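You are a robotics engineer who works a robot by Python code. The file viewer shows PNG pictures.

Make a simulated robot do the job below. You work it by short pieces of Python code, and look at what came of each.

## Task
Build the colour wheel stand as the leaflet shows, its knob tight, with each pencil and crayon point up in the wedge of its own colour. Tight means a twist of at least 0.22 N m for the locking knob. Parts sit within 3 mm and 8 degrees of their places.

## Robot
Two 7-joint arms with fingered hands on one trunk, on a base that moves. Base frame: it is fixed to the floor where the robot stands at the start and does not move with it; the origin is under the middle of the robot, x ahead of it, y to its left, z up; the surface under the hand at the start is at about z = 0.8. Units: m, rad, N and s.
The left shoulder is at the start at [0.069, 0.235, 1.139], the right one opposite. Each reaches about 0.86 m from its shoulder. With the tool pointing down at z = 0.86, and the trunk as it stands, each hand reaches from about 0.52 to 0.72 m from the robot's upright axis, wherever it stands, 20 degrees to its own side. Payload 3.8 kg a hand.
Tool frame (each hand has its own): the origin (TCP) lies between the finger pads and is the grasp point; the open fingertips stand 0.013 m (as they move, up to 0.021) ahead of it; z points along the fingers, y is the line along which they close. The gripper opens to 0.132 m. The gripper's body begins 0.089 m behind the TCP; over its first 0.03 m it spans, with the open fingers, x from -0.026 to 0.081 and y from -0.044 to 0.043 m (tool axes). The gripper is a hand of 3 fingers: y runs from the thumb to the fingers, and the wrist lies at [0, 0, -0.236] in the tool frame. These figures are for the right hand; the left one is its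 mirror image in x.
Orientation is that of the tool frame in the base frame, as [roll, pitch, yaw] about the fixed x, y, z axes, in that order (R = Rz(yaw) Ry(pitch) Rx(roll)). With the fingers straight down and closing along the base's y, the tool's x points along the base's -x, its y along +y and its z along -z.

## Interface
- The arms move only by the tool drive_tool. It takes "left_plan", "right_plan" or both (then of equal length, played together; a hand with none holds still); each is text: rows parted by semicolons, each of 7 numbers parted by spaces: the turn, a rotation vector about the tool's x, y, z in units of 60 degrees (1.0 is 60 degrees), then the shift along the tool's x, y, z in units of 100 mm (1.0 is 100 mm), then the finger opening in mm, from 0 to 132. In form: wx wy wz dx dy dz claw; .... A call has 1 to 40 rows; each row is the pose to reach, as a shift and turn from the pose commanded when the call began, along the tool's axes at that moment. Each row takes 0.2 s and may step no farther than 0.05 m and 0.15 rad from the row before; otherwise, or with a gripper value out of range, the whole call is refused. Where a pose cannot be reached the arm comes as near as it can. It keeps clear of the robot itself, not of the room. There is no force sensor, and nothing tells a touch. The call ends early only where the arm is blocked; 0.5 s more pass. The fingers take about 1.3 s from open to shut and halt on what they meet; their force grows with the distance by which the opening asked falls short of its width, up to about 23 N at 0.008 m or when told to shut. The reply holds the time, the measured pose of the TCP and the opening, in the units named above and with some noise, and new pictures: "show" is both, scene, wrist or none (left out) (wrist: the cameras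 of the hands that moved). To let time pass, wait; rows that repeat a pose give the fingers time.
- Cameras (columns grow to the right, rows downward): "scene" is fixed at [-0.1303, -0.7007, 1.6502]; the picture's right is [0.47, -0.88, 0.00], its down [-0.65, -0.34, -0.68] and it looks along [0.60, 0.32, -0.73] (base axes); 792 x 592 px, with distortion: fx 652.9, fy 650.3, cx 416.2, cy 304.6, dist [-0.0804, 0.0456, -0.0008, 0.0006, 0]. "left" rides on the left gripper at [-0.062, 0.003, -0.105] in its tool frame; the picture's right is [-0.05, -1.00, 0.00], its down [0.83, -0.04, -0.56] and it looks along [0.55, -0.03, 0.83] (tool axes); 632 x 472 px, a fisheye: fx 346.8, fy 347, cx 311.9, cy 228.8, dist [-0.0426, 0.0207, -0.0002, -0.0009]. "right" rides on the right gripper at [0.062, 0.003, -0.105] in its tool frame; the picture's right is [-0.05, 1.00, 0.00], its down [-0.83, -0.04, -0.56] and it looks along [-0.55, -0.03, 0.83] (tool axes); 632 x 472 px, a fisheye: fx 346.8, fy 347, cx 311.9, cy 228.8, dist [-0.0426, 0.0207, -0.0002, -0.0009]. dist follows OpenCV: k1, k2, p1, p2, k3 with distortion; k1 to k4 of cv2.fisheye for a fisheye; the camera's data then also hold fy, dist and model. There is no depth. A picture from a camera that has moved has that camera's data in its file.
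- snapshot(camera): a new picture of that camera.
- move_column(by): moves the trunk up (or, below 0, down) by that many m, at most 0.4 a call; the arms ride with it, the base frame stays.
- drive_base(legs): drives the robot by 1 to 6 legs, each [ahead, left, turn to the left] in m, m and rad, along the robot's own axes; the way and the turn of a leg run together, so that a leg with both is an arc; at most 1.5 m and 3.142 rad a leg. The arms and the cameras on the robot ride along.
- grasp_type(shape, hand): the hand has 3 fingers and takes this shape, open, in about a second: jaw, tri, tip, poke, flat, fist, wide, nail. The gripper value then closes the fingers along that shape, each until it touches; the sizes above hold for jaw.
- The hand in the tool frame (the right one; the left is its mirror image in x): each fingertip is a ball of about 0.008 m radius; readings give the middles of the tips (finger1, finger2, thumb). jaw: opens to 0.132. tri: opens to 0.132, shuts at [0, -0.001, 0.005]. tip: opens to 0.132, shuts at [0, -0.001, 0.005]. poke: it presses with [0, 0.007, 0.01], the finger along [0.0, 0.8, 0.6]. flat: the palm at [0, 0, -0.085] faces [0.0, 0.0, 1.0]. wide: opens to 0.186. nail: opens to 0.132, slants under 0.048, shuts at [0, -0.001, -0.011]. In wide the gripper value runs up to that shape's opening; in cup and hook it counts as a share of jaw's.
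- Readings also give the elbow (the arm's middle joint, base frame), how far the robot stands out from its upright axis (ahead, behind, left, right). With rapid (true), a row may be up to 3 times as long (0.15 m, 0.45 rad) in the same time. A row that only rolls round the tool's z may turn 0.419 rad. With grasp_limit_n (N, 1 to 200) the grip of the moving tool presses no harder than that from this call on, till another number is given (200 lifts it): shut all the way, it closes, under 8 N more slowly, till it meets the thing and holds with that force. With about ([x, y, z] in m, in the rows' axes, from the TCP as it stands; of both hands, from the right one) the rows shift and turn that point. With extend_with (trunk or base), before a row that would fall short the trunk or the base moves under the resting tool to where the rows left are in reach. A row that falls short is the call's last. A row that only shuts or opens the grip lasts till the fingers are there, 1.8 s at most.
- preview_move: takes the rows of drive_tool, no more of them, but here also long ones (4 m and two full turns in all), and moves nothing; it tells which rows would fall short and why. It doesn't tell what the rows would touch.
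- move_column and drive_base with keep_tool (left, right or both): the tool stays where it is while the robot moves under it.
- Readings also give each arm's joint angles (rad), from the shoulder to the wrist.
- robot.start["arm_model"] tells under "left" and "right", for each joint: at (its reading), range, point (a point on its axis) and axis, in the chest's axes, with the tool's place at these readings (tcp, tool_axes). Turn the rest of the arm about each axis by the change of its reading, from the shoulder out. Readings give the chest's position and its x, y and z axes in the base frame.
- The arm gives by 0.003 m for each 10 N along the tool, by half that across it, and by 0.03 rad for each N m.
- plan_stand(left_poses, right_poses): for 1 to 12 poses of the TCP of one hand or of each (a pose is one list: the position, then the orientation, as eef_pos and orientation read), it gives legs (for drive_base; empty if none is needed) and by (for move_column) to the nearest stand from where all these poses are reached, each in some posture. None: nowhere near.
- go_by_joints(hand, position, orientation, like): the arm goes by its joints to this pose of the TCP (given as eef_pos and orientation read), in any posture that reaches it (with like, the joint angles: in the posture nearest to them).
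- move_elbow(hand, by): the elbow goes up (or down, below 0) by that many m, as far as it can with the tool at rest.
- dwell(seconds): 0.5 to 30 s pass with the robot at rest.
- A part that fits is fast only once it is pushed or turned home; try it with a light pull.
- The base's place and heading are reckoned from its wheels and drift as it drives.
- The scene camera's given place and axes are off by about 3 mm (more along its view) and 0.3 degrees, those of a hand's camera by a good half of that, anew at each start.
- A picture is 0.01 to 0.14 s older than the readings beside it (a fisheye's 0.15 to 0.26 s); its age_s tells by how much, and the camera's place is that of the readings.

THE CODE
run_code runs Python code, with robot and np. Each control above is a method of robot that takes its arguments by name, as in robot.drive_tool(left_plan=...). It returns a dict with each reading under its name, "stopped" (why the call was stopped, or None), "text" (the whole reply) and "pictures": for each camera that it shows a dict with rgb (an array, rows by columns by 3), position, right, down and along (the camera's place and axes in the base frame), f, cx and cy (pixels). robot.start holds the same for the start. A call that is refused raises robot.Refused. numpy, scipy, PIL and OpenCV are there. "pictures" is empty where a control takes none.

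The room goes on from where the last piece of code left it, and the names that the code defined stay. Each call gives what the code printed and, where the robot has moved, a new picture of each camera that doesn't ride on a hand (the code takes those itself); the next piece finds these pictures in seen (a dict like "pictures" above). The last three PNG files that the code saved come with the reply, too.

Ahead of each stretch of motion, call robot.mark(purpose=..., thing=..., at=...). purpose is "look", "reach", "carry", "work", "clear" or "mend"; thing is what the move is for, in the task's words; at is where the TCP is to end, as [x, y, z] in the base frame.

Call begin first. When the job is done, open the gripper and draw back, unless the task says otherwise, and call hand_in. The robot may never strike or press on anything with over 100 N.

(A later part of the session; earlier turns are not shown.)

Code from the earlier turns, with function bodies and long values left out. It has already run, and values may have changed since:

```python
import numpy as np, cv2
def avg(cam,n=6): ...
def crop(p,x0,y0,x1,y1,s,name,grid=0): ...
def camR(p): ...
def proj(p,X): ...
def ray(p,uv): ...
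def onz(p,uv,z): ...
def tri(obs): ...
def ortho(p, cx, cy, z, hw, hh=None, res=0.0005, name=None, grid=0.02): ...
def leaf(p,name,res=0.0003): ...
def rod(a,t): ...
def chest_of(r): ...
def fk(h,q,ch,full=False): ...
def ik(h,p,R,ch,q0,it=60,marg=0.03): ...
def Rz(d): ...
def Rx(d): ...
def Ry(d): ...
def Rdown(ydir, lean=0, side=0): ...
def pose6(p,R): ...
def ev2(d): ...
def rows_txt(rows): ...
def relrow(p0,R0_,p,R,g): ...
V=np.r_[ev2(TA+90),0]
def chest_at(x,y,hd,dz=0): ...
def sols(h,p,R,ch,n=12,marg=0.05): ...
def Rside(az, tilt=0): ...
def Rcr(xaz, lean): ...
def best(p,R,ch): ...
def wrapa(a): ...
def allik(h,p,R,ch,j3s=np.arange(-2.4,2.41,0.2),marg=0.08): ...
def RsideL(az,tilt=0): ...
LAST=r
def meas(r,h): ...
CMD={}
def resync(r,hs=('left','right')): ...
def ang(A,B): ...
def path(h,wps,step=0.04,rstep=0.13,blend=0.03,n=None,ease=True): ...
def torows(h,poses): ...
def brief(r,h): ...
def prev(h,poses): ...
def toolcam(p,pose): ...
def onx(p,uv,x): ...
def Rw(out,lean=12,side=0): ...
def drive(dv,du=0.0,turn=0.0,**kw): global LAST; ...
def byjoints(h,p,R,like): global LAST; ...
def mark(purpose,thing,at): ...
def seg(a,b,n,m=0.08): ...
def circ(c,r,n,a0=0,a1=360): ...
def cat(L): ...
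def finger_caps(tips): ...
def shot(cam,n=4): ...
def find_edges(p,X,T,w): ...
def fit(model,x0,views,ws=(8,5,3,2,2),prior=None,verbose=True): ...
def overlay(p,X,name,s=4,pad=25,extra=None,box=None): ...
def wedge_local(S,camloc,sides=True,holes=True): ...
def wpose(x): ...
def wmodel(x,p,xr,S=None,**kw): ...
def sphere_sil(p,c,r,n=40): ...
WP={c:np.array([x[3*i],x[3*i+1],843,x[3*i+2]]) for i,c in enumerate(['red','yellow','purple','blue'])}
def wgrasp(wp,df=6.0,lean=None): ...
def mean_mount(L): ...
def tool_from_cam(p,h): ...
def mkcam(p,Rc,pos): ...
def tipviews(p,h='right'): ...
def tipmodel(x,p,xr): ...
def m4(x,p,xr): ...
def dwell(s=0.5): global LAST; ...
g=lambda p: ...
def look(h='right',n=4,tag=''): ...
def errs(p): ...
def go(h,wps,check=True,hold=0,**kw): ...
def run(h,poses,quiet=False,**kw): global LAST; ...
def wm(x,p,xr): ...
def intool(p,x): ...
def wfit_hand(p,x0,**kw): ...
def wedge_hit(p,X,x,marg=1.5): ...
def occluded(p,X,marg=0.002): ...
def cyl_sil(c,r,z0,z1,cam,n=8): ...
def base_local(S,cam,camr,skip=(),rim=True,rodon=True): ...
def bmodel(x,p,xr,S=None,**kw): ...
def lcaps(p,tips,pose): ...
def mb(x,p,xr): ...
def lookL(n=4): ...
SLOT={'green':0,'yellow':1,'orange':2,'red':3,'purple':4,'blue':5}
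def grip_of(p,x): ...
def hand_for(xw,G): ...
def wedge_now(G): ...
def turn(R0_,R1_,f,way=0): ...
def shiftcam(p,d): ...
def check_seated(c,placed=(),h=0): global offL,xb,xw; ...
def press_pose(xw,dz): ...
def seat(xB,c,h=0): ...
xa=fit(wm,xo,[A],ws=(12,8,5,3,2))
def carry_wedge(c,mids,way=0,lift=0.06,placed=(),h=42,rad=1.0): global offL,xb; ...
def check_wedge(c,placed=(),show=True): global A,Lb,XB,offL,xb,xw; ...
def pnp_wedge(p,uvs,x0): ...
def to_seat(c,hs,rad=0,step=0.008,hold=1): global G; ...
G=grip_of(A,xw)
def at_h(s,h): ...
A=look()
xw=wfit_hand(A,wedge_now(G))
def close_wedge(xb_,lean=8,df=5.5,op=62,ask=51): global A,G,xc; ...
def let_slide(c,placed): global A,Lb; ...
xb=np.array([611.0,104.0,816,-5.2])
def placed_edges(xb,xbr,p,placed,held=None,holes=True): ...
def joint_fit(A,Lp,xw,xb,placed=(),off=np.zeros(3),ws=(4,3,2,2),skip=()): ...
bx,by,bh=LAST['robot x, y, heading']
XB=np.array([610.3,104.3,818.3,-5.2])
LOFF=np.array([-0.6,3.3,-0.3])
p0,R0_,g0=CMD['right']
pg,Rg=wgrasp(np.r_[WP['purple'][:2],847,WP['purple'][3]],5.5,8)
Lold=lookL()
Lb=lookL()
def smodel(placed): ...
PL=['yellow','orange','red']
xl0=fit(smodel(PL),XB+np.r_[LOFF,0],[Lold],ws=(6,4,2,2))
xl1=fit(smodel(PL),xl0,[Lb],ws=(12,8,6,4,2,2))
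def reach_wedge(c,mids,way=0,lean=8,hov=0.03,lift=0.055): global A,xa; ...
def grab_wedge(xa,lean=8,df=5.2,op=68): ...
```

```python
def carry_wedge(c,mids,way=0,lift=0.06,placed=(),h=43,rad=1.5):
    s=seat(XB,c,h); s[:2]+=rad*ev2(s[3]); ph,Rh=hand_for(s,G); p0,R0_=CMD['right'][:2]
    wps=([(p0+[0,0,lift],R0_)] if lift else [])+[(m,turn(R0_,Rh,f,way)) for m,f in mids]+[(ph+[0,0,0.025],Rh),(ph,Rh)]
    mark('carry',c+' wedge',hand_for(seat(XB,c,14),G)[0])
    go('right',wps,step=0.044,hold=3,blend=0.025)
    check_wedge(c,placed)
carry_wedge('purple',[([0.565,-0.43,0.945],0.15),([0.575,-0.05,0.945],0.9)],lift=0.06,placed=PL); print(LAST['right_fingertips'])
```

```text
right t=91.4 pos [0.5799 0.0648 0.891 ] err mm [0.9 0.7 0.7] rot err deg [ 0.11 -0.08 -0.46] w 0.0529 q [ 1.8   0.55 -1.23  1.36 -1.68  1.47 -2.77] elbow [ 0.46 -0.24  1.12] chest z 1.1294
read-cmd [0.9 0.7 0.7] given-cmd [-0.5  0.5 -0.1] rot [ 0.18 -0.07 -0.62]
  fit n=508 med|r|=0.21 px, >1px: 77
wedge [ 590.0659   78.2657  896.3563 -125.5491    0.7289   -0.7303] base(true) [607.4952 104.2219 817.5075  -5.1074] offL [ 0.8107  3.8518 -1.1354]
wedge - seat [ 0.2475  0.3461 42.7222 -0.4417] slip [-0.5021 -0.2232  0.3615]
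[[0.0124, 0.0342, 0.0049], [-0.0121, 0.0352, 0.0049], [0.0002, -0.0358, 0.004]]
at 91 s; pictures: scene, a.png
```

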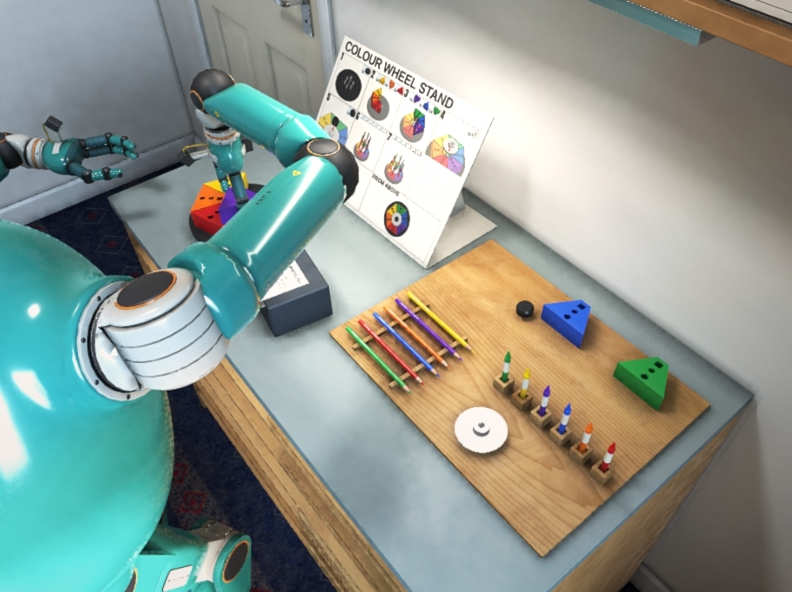

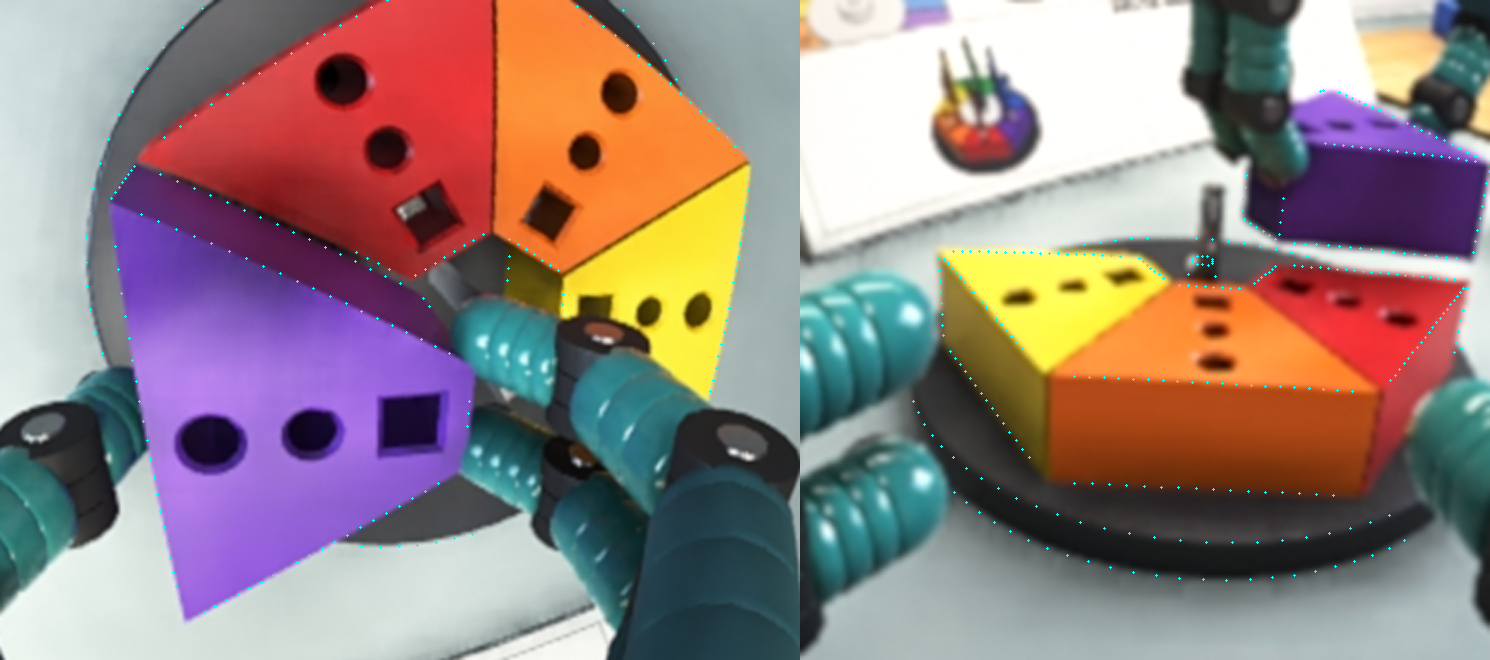

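```python
def insert_wedge(c,placed):
    global G
    G=grip_of(A,xw); ps=[]
    for h,r_ in ((39,0.8),(33,0.8),(27,0.4),(23,0),(19.5,0),(16.5,0),(14,0),(14,0),(14,0)):
        s=seat(xb,c,h); s[:2]+=r_*ev2(s[3]); ps.append(hand_for(s,G)+(CMD['right'][2],))
    assert prev('right',ps); run('right',ps); check_wedge(c,placed)
    d=xw[:3]-seat(xb,c)[:3]
    return d[2]<17 and np.hypot(*d[:2])<2.2
XB=np.array([607.8,104.4,817.8,-5.2]); LOFF=np.array([0.6,3.8,-1])
if insert_wedge('purple',PL): let_slide('purple',PL)
```

```text
9 rows: every row is in reach
right t=93.3 pos [0.5802 0.0636 0.8637] err mm [1.3 0.  1.9] rot err deg [ 0.39 -0.16 -0.61] w 0.0528 q [ 1.77  0.54 -1.26  1.35 -1.71  1.44 -2.77] elbow [ 0.46 -0.24  1.11] chest z 1.1294
read-cmd [1.3 0.  1.9] given-cmd [-1.   1.4  2.9] rot [ 0.35 -0.13 -0.65]
  fit n=451 med|r|=0.25 px, >1px: 50
wedge [ 590.6839   77.336   868.4093 -125.6757    2.2096   -1.0338] base(true) [607.3586 106.1194 818.0255  -4.8068] offL [ 0.5477  2.6345 -1.0398]
wedge - seat [ 0.3877 -1.4835 17.2842 -0.8689] slip [-1.0504  0.0953 -0.7603]
at 93 s; pictures: scene, a.png
```

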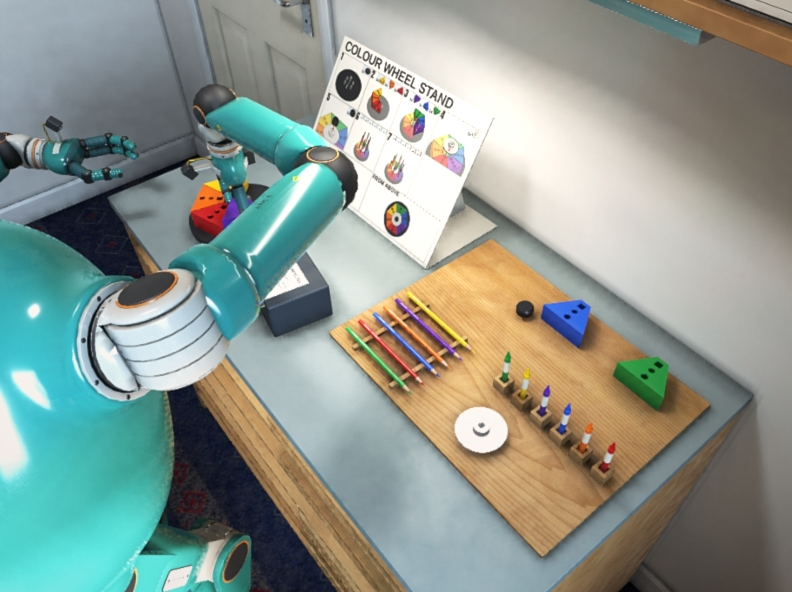

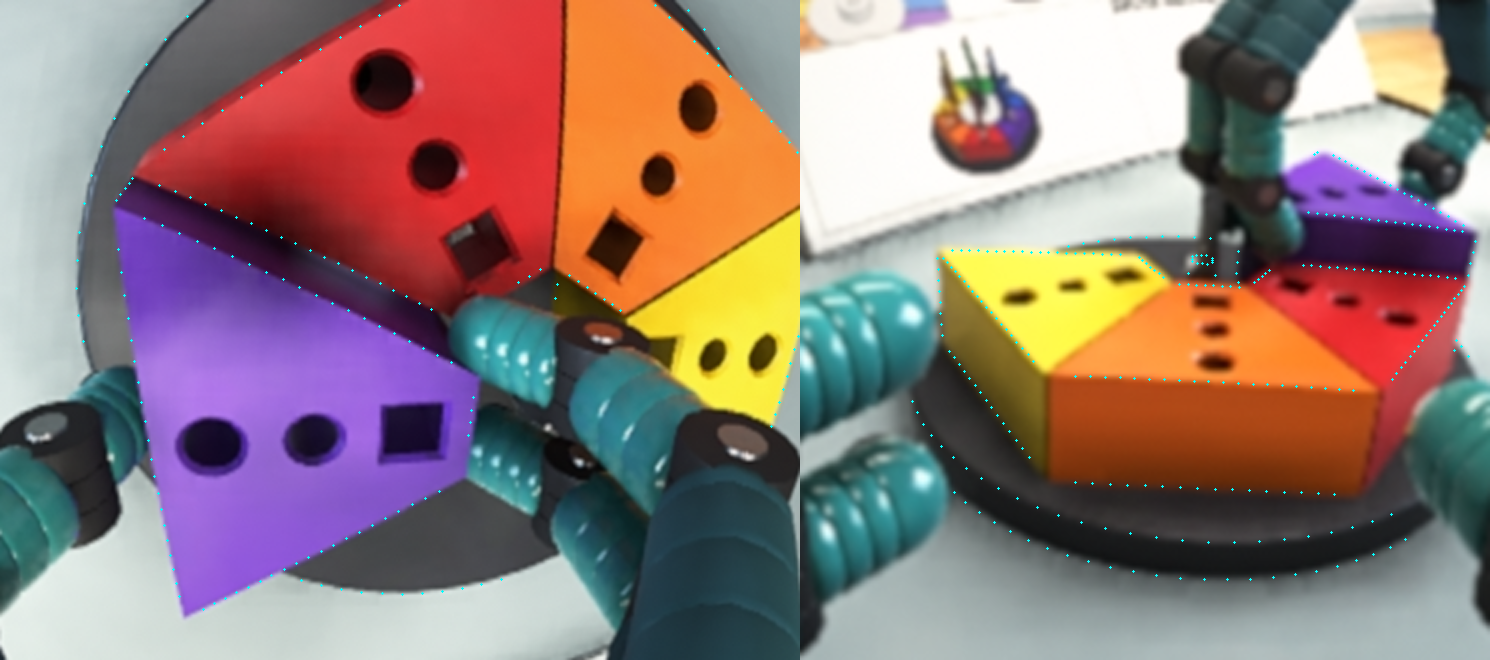

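```python
print(LAST['right_fingertips'])
let_slide('purple',PL)
```

```text
[[0.0124, 0.0342, 0.0049], [-0.0121, 0.0352, 0.0049], [0.0004, -0.0347, 0.004]]
right t=95.0 pos [0.5785 0.0621 0.8621] err mm [-0.4 -1.5  0.8] rot err deg [ 0.22 -0.11 -0.73] w 0.0601 q [ 1.77  0.53 -1.26  1.35 -1.71  1.44 -2.77] elbow [ 0.46 -0.24  1.11] chest z 1.1294
  fit n=453 med|r|=0.26 px, >1px: 48
wedge [589.9024  77.9573 860.4585 235.6328   4.3347  -1.7388] base [608.0667 105.8805 817.5985  -4.8541] offL [1.1844 2.6722 1.4739]
wedge - seat [-0.1052 -1.992   6.86    0.487 ]
at 95 s; pictures: scene, a.png
```

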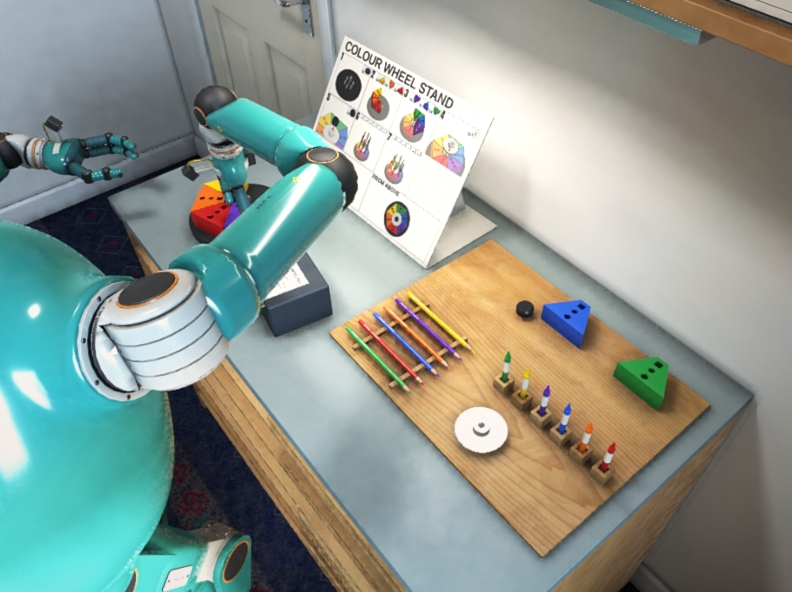

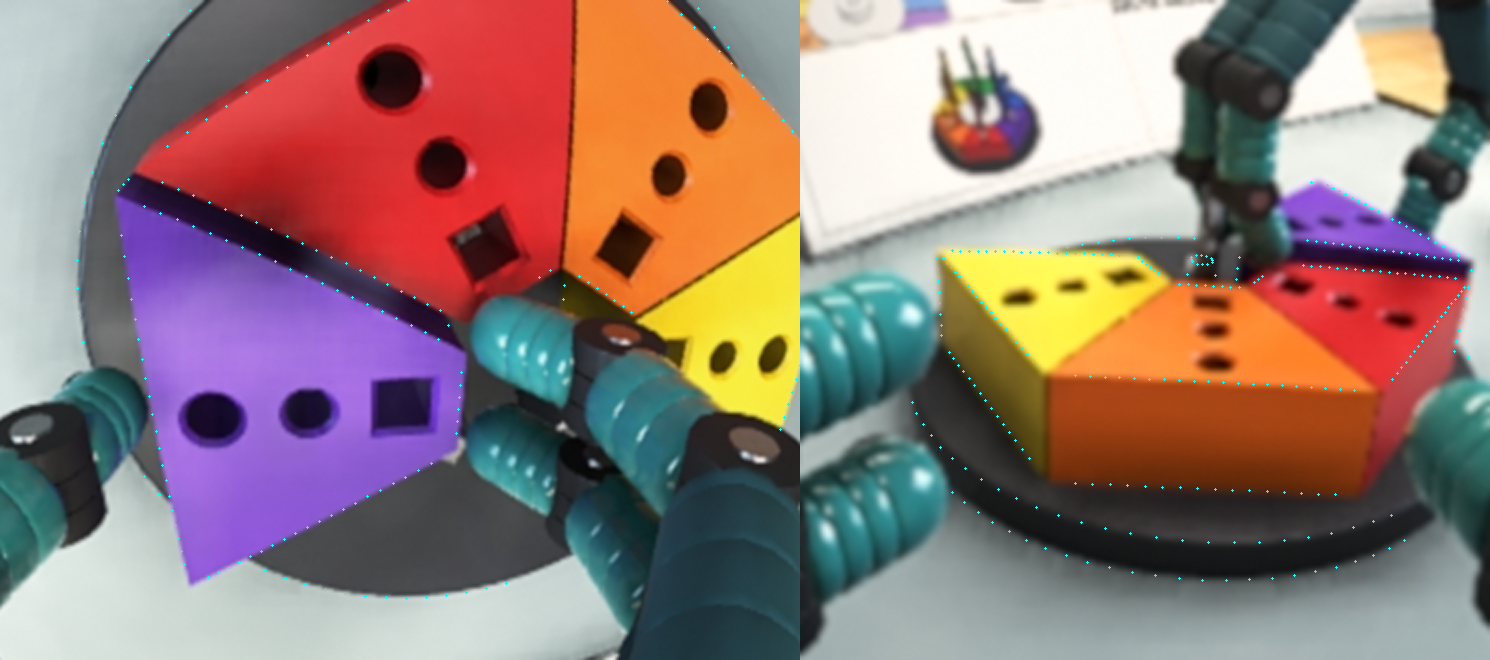

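```python
def press_home(c,placed,h_now):
    global A,Lb
    s=seat(xb,c); p0,R0_,_=CMD['right']; pu,Rp=press_pose(s,0.008+h_now/1000); pd,_=press_pose(s,-0.002)
    mark('work',c+' wedge',pd)
    poses=path('right',[(np.r_[p0[:2],pu[2]+0.002],turn(R0_,Rp,0.5),61),(pu+[0,0,0.001],Rp,30),(pu,Rp,10)],step=0.012,blend=0.004)
    poses+=[(pu+(pd-pu)*f,Rp,10) for f in (0.25,0.5,0.7,0.87,1,1,1)]
    assert prev('right',poses); run('right',poses)
    A=look(); Lb=lookL(); print(errs(A)); check_seated(c,placed)
press_home('purple',PL,7)
```

```text
13 rows: every row is in reach
right t=98.9 pos [0.5831 0.0703 0.8666] err mm [-0.   0.2  2.3] rot err deg [ 0.02 -0.01 -0.02] w 0.0101 q [ 1.82  0.42 -1.28  1.13 -1.64  1.54 -2.88] elbow [ 0.46 -0.2   1.11] chest z 1.1294
read-cmd [-0.   0.2  2.3] given-cmd [-0.5 -0.5  1.7] rot [-0.04  0.01 -0.12]
  fit n=386 med|r|=0.26 px, >1px: 65
wedge [590.0493  79.6876 853.4842 235.5012   2.1005   1.5301] base [608.9836 105.4387 816.12    -5.178 ] offL [0.0537 3.352  3.1114]
wedge - seat [-0.729   0.0777  1.3642  0.6792]
at 99 s; pictures: scene, a.png
```

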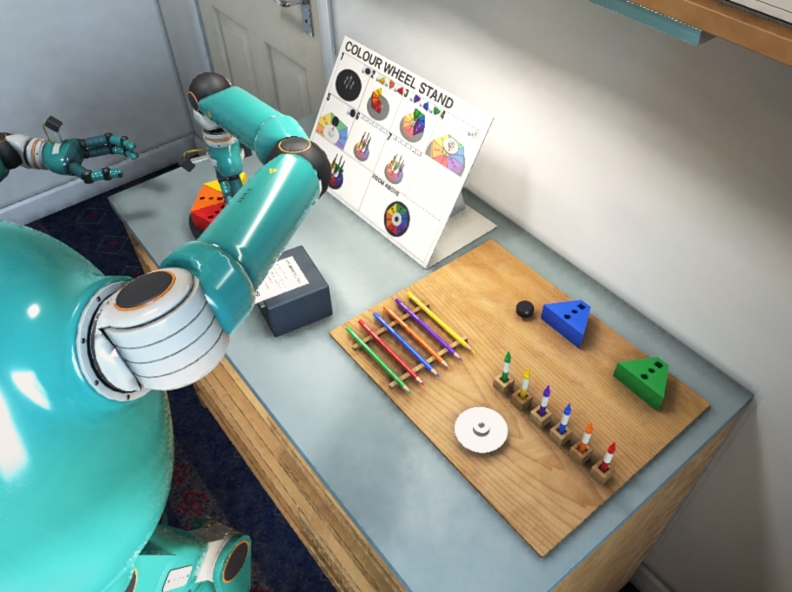

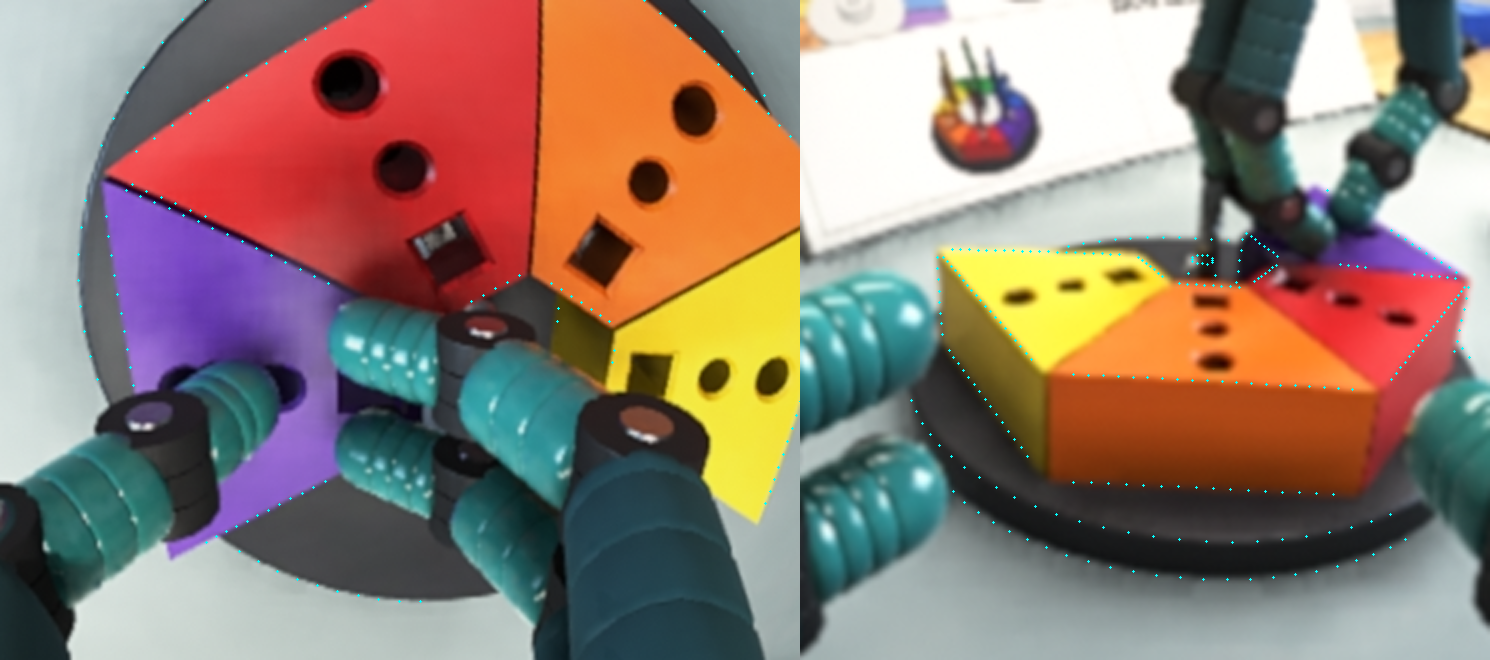

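```python
PL=['yellow','orange','red','purple']; XB=np.array([608.0,105.2,817.9,-5.1])
WP['blue'][:2]+=[0.5,-0.5]
reach_wedge('blue',[([0.585,-0.3,0.95],0.6)],lift=0.05)
assert np.abs(xa[:2]-WP['blue'][:2]).max()<7
grab_wedge(xa)
```

```text
right t=103.4 pos [ 0.6394 -0.5864  0.8699] err mm [-2.  -1.7 -1.3] rot err deg [ 0.14 -0.12  0.04] w 0.0748 q [ 1.35  1.57 -1.2   1.06 -1.39  1.26 -2.78] elbow [ 0.32 -0.53  1.15] chest z 1.127
read-cmd [-2.  -1.7 -1.3] given-cmd [-3.  -1.9 -1.5] rot [ 0.21 -0.02 -0.02]
  fit n=100 med|r|=0.13 px, >1px: 0
[ 659.2892 -591.2265  848.7241  156.7854]
right t=104.9 pos [ 0.6415 -0.5841  0.8402] err mm [-1.6  0.2 -2.5] rot err deg [ 0.26 -0.11  0.02] w 0.0678 q [ 1.3   1.53 -1.2   1.04 -1.4   1.2  -2.77] elbow [ 0.32 -0.53  1.14] chest z 1.127
  fit n=100 med|r|=0.19 px, >1px: 1
read-cmd [-1.6  0.2 -2.5] given-cmd [-3.1 -0.4 -1.8] rot [ 0.18 -0.04 -0.  ] shift [ 0.3488 -1.7967 -0.2245  0.0828]
right t=106.4 pos [ 0.6408 -0.5862  0.8415] err mm [-2.6 -0.1 -1. ] rot err deg [ 0.26 -0.11 -0.06] w 0.0535 q [ 1.3   1.53 -1.2   1.03 -1.39  1.2  -2.78] elbow [ 0.32 -0.53  1.14] chest z 1.127
[[0.0122, 0.0356, 0.0053], [-0.0124, 0.0354, 0.0043], [0.0004, -0.035, 0.0039]]
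  fit n=91 med|r|=0.07 px, >1px: 2
held [ 660.237  -593.431   848.3323  156.2774    0.5523    0.3046] [-0.1397 18.9531 -3.2569]
tips in wedge [array([-17.5, -12.6,  -6.3]), array([-17.4,  12.1,  -5.4]), array([ 52.6,  -0.1, -14.1])]
at 106 s; pictures: scene, b.png, a.png
```

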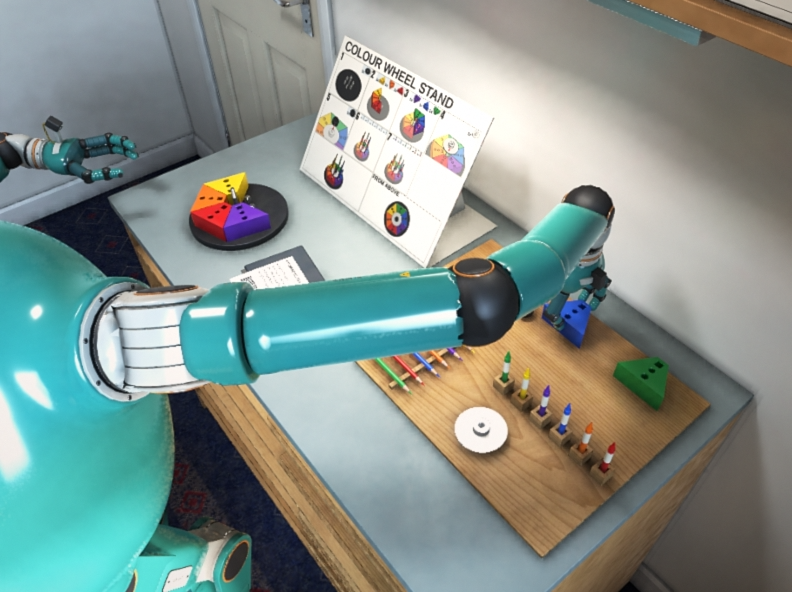

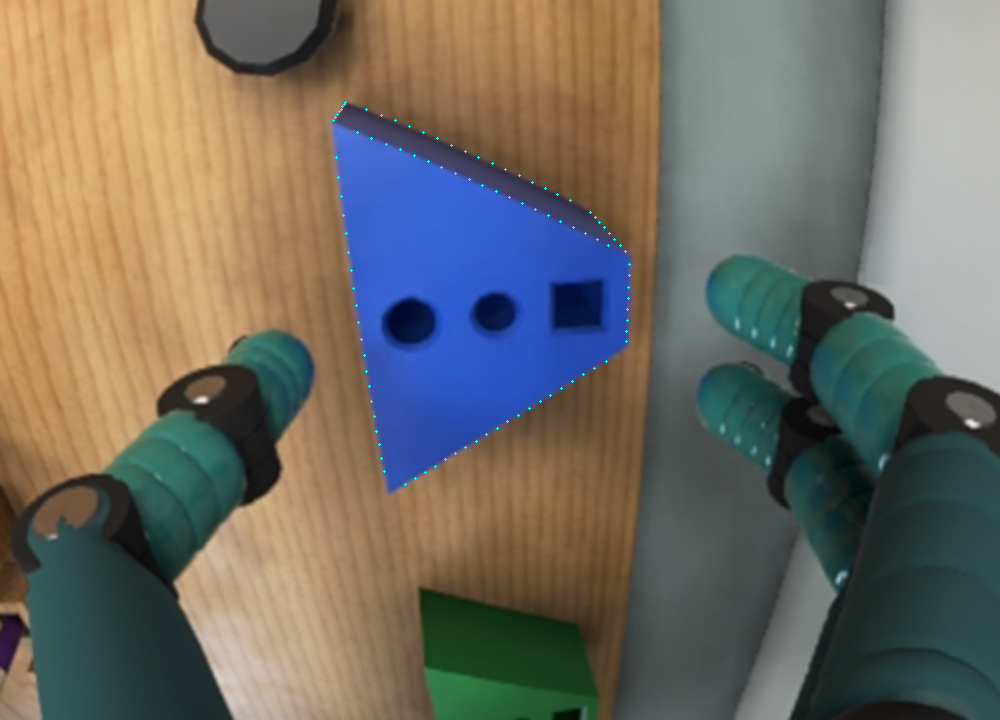

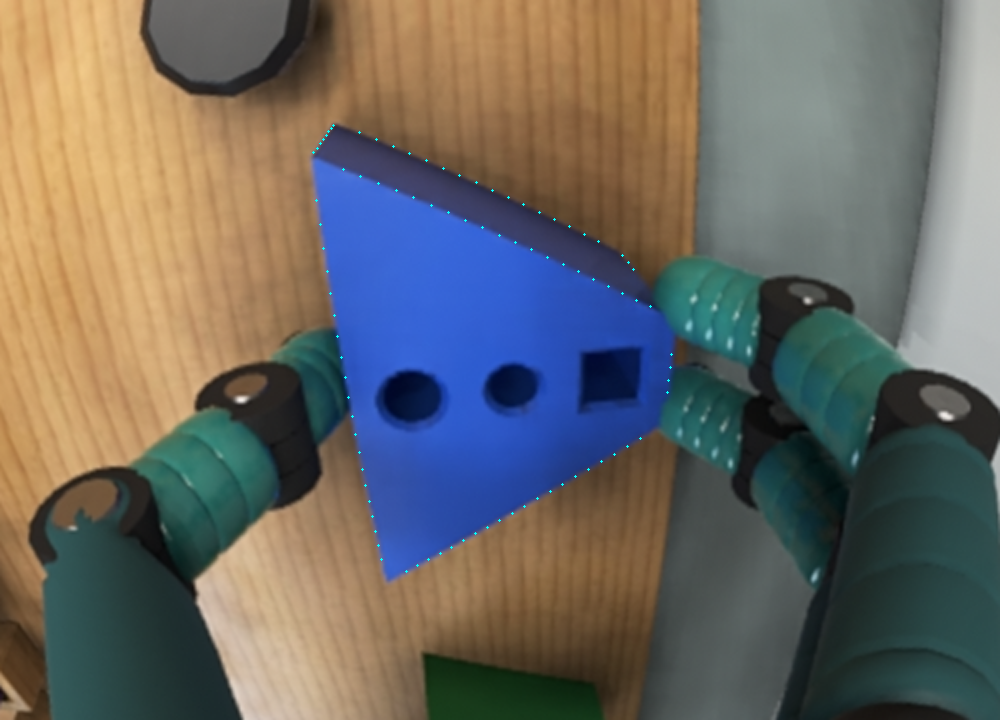

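```python
def carry_wedge(c,mids,way=0,lift=0.06,placed=(),h=43,rad=1.5):
    s=seat(XB,c,h); s[:2]+=rad*ev2(s[3]); ph,Rh=hand_for(s,G); p0,R0_=CMD['right'][:2]
    wps=([(p0+[0,0,lift],R0_)] if lift else [])+[(m,turn(R0_,Rh,f,way)) for m,f in mids]+[(ph+[0,0,0.025],Rh),(ph,Rh)]
    mark('carry',c+' wedge',hand_for(seat(XB,c,14),G)[0])
    go('right',wps,step=0.044,rstep=0.143,hold=3,blend=0.025)
    check_wedge(c,placed)
carry_wedge('blue',[([0.605,-0.48,0.945],0.18),([0.585,-0.2,0.955],0.6),([0.615,0.02,0.935],0.95)],way=-1,lift=0.05,placed=PL); print(LAST['right_fingertips'])
```

```text
right t=113.3 pos [0.628  0.0585 0.8913] err mm [-1.7 -0.   0.1] rot err deg [ 0.14 -0.09  0.1 ] w 0.0535 q [ 1.86  0.45 -1.28  0.92 -1.48  1.49  2.13] elbow [ 0.45 -0.2   1.13] chest z 1.1277
read-cmd [-1.7 -0.   0.1] given-cmd [-2.4  0.4  0.4] rot [ 0.03 -0.23 -0.05]
  fit n=558 med|r|=0.23 px, >1px: 62
wedge [622.2012  74.9897 896.1293 -65.258    0.0408   0.0189] base(true) [607.6858 103.5822 818.6271  -5.3897] offL [ 2.1179  4.5296 -0.2421]
wedge - seat [-1.093   0.5321 41.8957  0.1318] slip [-0.1627 -0.3803  0.7267]
[[0.0122, 0.0356, 0.0053], [-0.0124, 0.0354, 0.0043], [-0.0001, -0.0361, 0.0038]]
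at 113 s; pictures: scene, a.png
```

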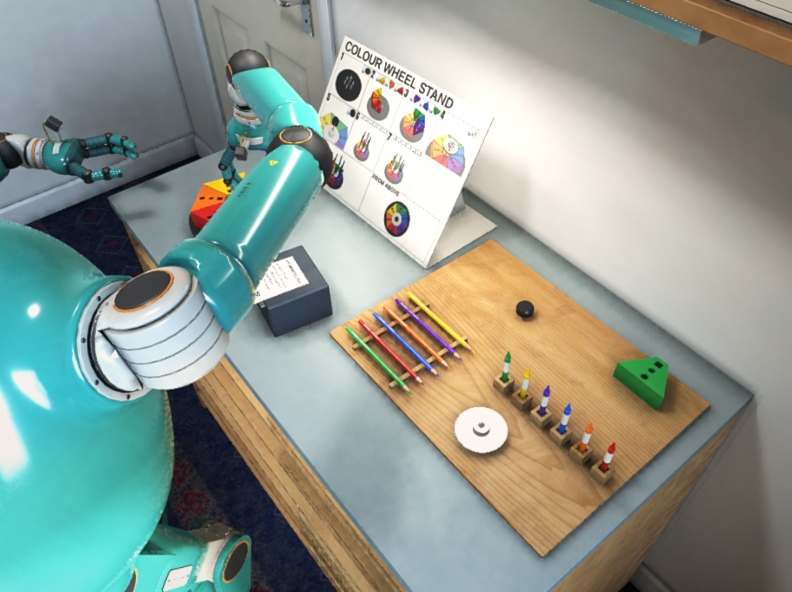

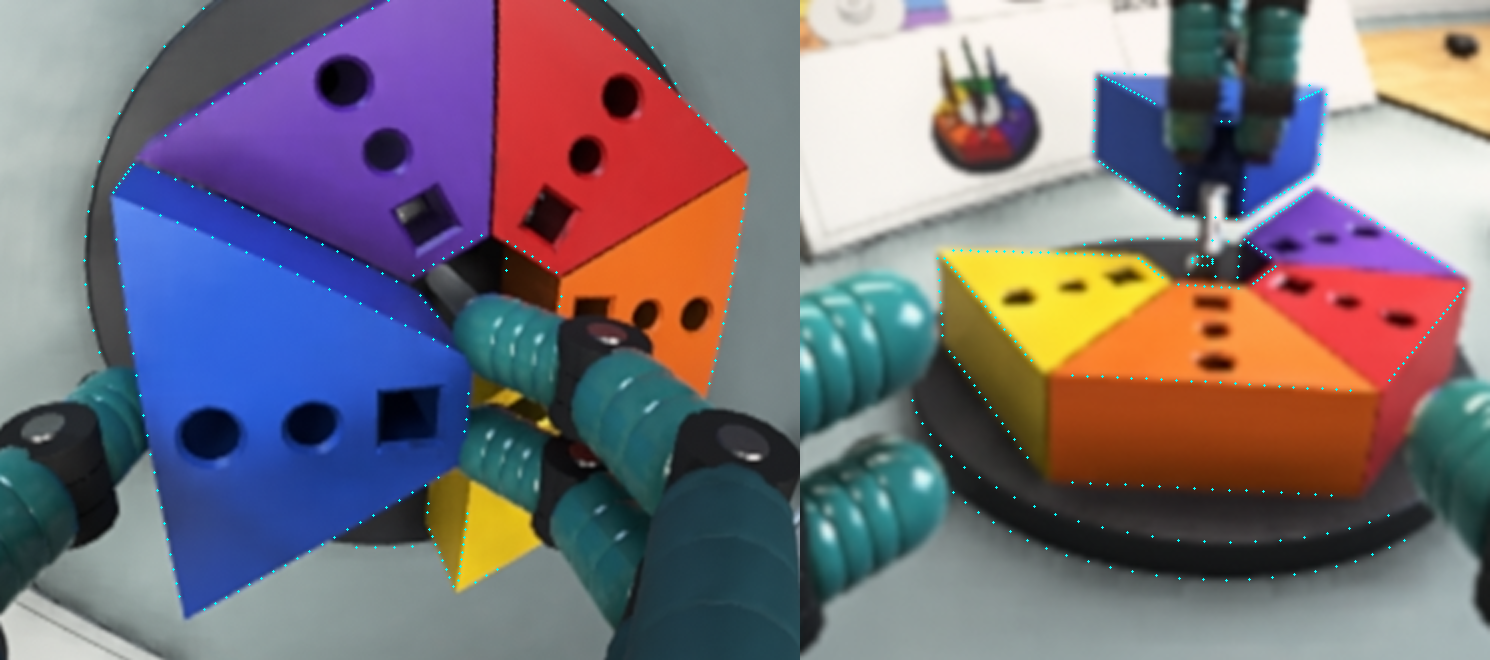

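```python
def insert_wedge(c,placed,hend=13):
    global G
    G=grip_of(A,xw); ps=[]
    for h,r_ in ((39,0.8),(33,0.8),(27,0.4),(23,0),(19.5,0),(16,0),(hend,0),(hend,0),(hend,0)):
        s=seat(xb,c,h); s[:2]+=r_*ev2(s[3]); ps.append(hand_for(s,G)+(CMD['right'][2],))
    assert prev('right',ps); run('right',ps); check_wedge(c,placed)
    d=xw[:3]-seat(xb,c)[:3]
    return d[2]<17.5 and np.hypot(*d[:2])<2.2
def let_slide(c,placed):
    global A,Lb
    p0,R0_,_=CMD['right']; mark('clear',c+' wedge',p0)
    run('right',[(p0,R0_,61)]*4)
    A=look(); Lb=lookL(); check_seated(c,placed)
if insert_wedge('blue',PL): let_slide('blue',PL)
```

```text
9 rows: every row is in reach
right t=115.2 pos [0.6297 0.0586 0.8642] err mm [-1.   0.6  1.9] rot err deg [ 0.29 -0.17 -0.23] w 0.0535 q [ 1.83  0.43 -1.3   0.89 -1.5   1.45  2.11] elbow [ 0.46 -0.2   1.11] chest z 1.1277
read-cmd [-1.   0.6  1.9] given-cmd [-1.3  0.   0.4] rot [ 0.27 -0.1  -0.33]
  fit n=464 med|r|=0.22 px, >1px: 59
wedge [623.3128  74.4609 867.6449 -65.0117   0.8904  -1.9298] base(true) [607.8327 103.0229 817.544   -4.9493] offL [1.7511 5.2394 1.0723]
wedge - seat [ 0.8238  0.1088 14.489  -0.0625] slip [-0.016   0.0481 -0.4086]
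right t=116.6 pos [0.6301 0.0583 0.8644] err mm [-0.6  0.3  2.1] rot err deg [ 0.29 -0.17 -0.23] w 0.0598 q [ 1.83  0.43 -1.3   0.9  -1.5   1.45  2.11] elbow [ 0.46 -0.2   1.11] chest z 1.1277
  fit n=457 med|r|=0.25 px, >1px: 76
wedge [621.5469  74.5943 853.6544 295.3267   0.3616   0.5329] base [608.6829 103.3093 817.0436  -4.9543] offL [0.8663 4.8105 1.526 ]
wedge - seat [-0.5136 -0.0864  0.6108  0.281 ]
at 117 s; pictures: scene, a.png
```

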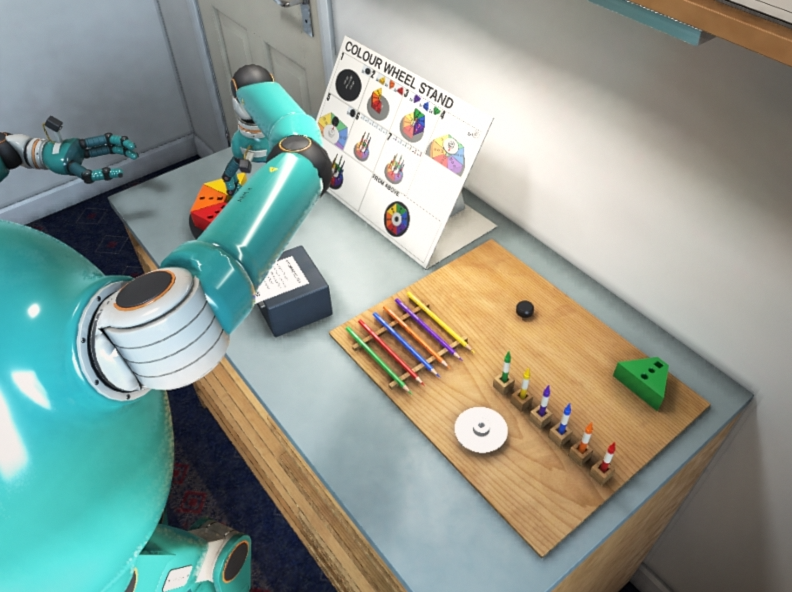

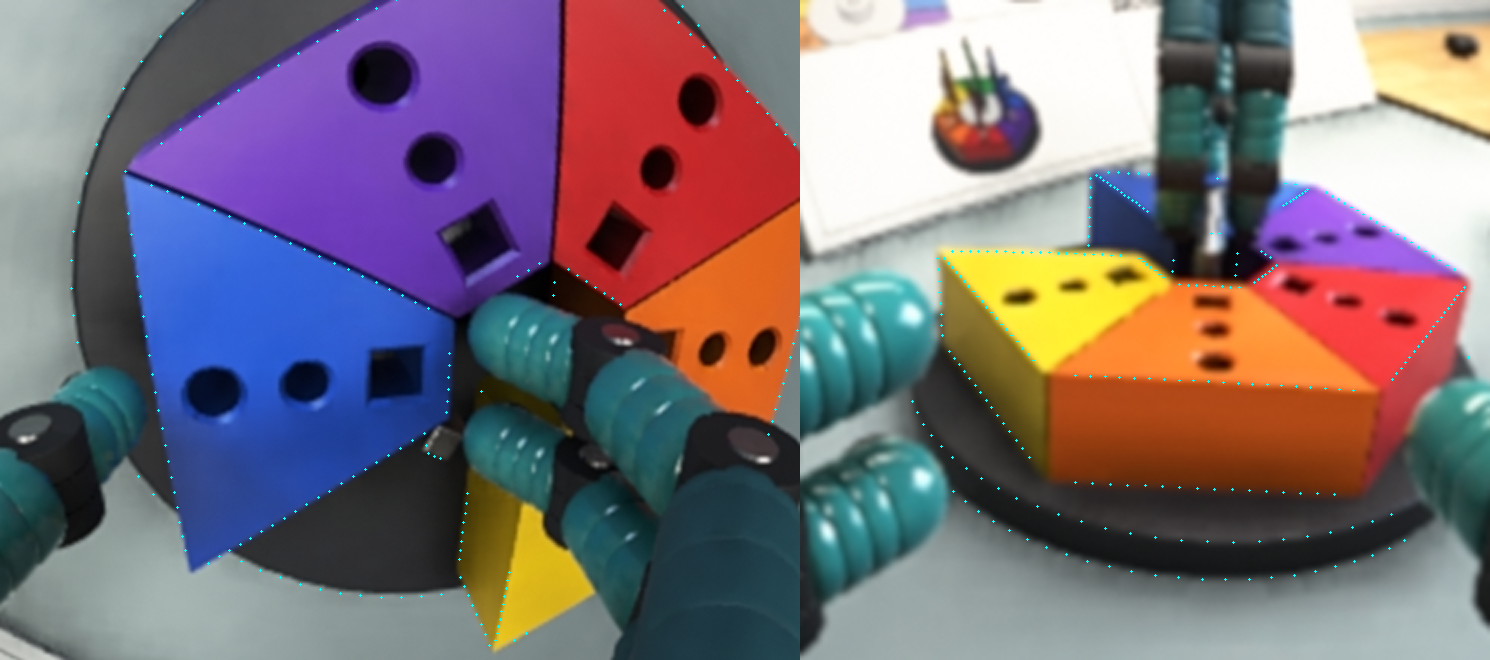

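```python
PL=['yellow','orange','red','purple','blue']; XB=np.array([607.7,103.3,818,-5.1]); LOFF=np.array([1.8,4.8,0.3])
WP['green']=np.array([594.0,-742.5,847,157.2])
pg,Rg=wgrasp(WP['green'],5,10); p0,R0_,g0=CMD['right']
ok=prev('right',path('right',[(p0+[0,0,0.055],R0_),([0.58,-0.3,0.95],turn(R0_,Rg,0.55,-1)),(pg+[0,0,0.09],Rg),(pg+[0.004,-0.003,0],Rg)]))
if ok:
    reach_wedge('green',[([0.58,-0.3,0.95],0.55)],way=-1,lean=10)
    assert np.abs(xa[:2]-WP['green'][:2]).max()<7
    grab_wedge(xa,lean=10)
```

```text
27 rows: right hand would fall short: row 13, 14, 15, 16, 17, 18, 19, 20, 21, 22, 23 (row 13: joint 3, 7 at its end (1 is at the shoulder); short by 0.036 m and 0.122 rad; another posture of the arm reaches the last pose; with extend_with the robot looks for a place from which the rows are in reach)
at 117 s; pictures: scene
```

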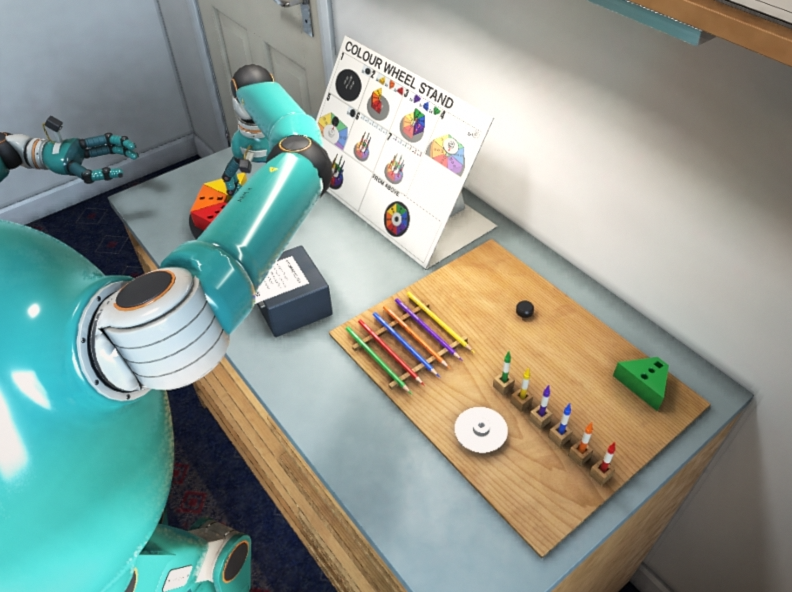

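```python
ch=chest_of(LAST)
for lean in (8,10,12):
    pg,Rg=wgrasp(WP['green'],5,lean)
    for dz in (0,0.03,0.09):
        print(lean,dz,[q.round(2)[[2,3,6]] for q in allik('right',pg+[0,0,dz],Rg,ch,j3s=[-2.0,-1.6,-1.2,-0.8],marg=-0.5) if q[5]>0])
for lean in (8,10):
  pg,Rg=wgrasp(WP['green'],5,lean)
  for f1,f2 in ((0.25,0.7),(0.15,0.55)):
    prev('right',path('right',[(p0+[0,0,0.055],R0_),([0.58,-0.3,0.95],turn(R0_,Rg,f1,-1)),([0.575,-0.62,0.93],turn(R0_,Rg,f2,-1)),(pg+[0,0,0.06],turn(R0_,Rg,0.97,-1)),(pg+[0,0,0.03],Rg),(pg+[0.004,-0.003,0],Rg)]))
```

```text
8 0 [array([-2. ,  0.4,  2.8]), array([-1.6 ,  0.41,  2.86]), array([-1.2 ,  0.41,  2.89]), array([-0.8 ,  0.4 ,  2.91])]
8 0.03 [array([-2.  ,  0.45,  2.83]), array([-1.6 ,  0.46,  2.89]), array([-1.2 ,  0.45,  2.92]), array([-0.8 ,  0.45,  2.93])]
8 0.09 [array([-2.  ,  0.44,  2.86]), array([-1.6 ,  0.45,  2.9 ]), array([-1.2 ,  0.44,  2.92]), array([-0.8 ,  0.44,  2.93])]
10 0 [array([-2.  ,  0.56,  2.85]), array([-1.6 ,  0.57,  2.91]), array([-1.2 ,  0.57,  2.96]), array([-0.8 ,  0.56,  2.98])]
10 0.03 [array([-2.  ,  0.6 ,  2.88]), array([-1.6 ,  0.6 ,  2.94]), array([-1.2 ,  0.6 ,  2.98]), array([-0.8 ,  0.59,  3.  ])]
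10 0.09 [array([-2.  ,  0.59,  2.91]), array([-1.6 ,  0.59,  2.96]), array([-1.2 ,  0.59,  2.98]), array([-0.8 ,  0.58,  3.  ])]
12 0 [array([-2.  ,  0.67,  2.89]), array([-1.6 ,  0.67,  2.95]), array([-1.2 ,  0.67,  3.  ]), array([-0.8 ,  0.66,  3.03])]
12 0.03 [array([-2.  ,  0.7 ,  2.92]), array([-1.6 ,  0.7 ,  2.98]), array([-1.2 ,  0.7 ,  3.02]), array([-0.8 ,  0.69,  3.04])]
12 0.09 [array([-2.  ,  0.7 ,  2.96]), array([-1.6,  0.7,  3. ]), array([-1.2 ,  0.7 ,  3.03]), array([-0.8 ,  0.69,  3.05])]
27 rows: every row is in reach
30 rows: every row is in reach
27 rows: every row is in reach
30 rows: every row is in reach
at 117 s; pictures: scene
```

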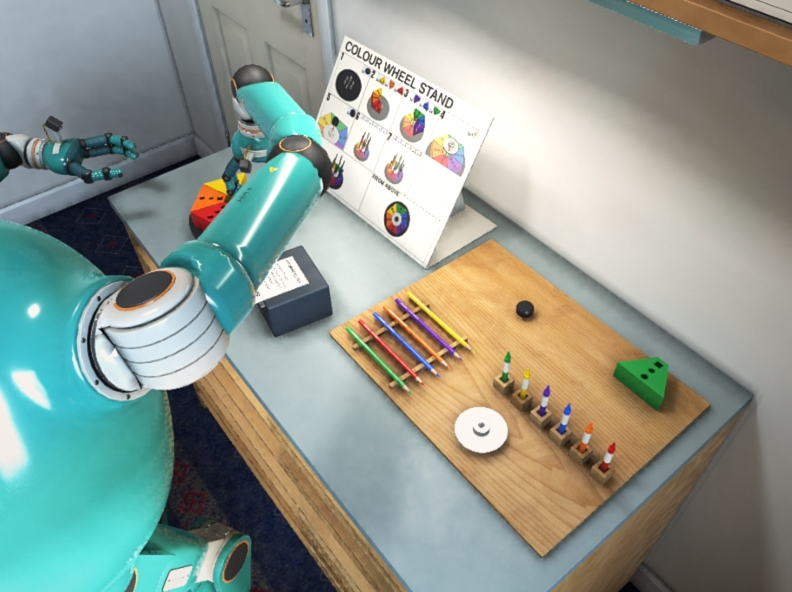

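```python
pg,Rg=wgrasp(WP['green'],5,9); mark('reach','green wedge',pg)
go('right',[(p0+[0,0,0.055],R0_),([0.58,-0.3,0.95],turn(R0_,Rg,0.3,-1),74),([0.575,-0.62,0.93],turn(R0_,Rg,0.72,-1)),(pg+[0,0,0.06],turn(R0_,Rg,0.97,-1)),(pg+[0,0,0.03],Rg)],step=0.045,hold=3,blend=0.025)
A=look(); print(errs(A)); xa=fit(wm,WP['green'],[A],ws=(12,8,5,3,2)); print(xa)
overlay(A,wm(xa,A,xa)[0],'b.png',2,box=(60,20,560,380))
assert np.abs(xa[:2]-WP['green'][:2]).max()<8
grab_wedge(xa,lean=9)
```

```text
right t=122.1 pos [ 0.5758 -0.7348  0.8689] err mm [-1.9  0.8 -1.6] rot err deg [ 0.21  0.06 -0.11] w 0.0742 q [ 1.28  1.57 -1.36  0.57 -1.07  1.24  2.95] elbow [ 0.31 -0.54  1.14] chest z 1.1279
read-cmd [-1.9  0.8 -1.6] given-cmd [-4.1  0.2 -0.5] rot [ 0.2   0.04 -0.16]
  fit n=100 med|r|=0.10 px, >1px: 0
[ 597.0344 -740.6863  847.8353  156.9361]
right t=123.6 pos [ 0.5784 -0.7338  0.84  ] err mm [-2.4 -0.  -1.1] rot err deg [ 0.19  0.01 -0.13] w 0.0671 q [ 1.23  1.51 -1.35  0.52 -1.04  1.2   2.94] elbow [ 0.31 -0.53  1.12] chest z 1.1279
  fit n=100 med|r|=0.13 px, >1px: 1
read-cmd [-2.4 -0.  -1.1] given-cmd [-4.6  0.4 -3.3] rot [ 0.2   0.14 -0.36] shift [-0.3846 -0.1668  0.7862  0.1404]
right t=125.1 pos [ 0.5784 -0.7338  0.84  ] err mm [-2.   0.2 -1.9] rot err deg [ 0.19  0.01 -0.27] w 0.0531 q [ 1.23  1.5  -1.35  0.51 -1.05  1.21  2.93] elbow [ 0.32 -0.53  1.12] chest z 1.1279
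[[0.0116, 0.0348, 0.0052], [-0.0119, 0.0345, 0.0045], [0.0, -0.0346, 0.0048]]
  fit n=90 med|r|=0.08 px, >1px: 1
held [ 596.8164 -741.3584  848.8278  156.3922    0.7083    0.197 ] [-0.4005 18.8867 -3.9885]
tips in wedge [array([-16.9, -12.2,  -6.8]), array([-16.8,  11.3,  -6.2]), array([ 51.7,   0.2, -16.4])]
at 125 s; pictures: scene, b.png, a.png
```

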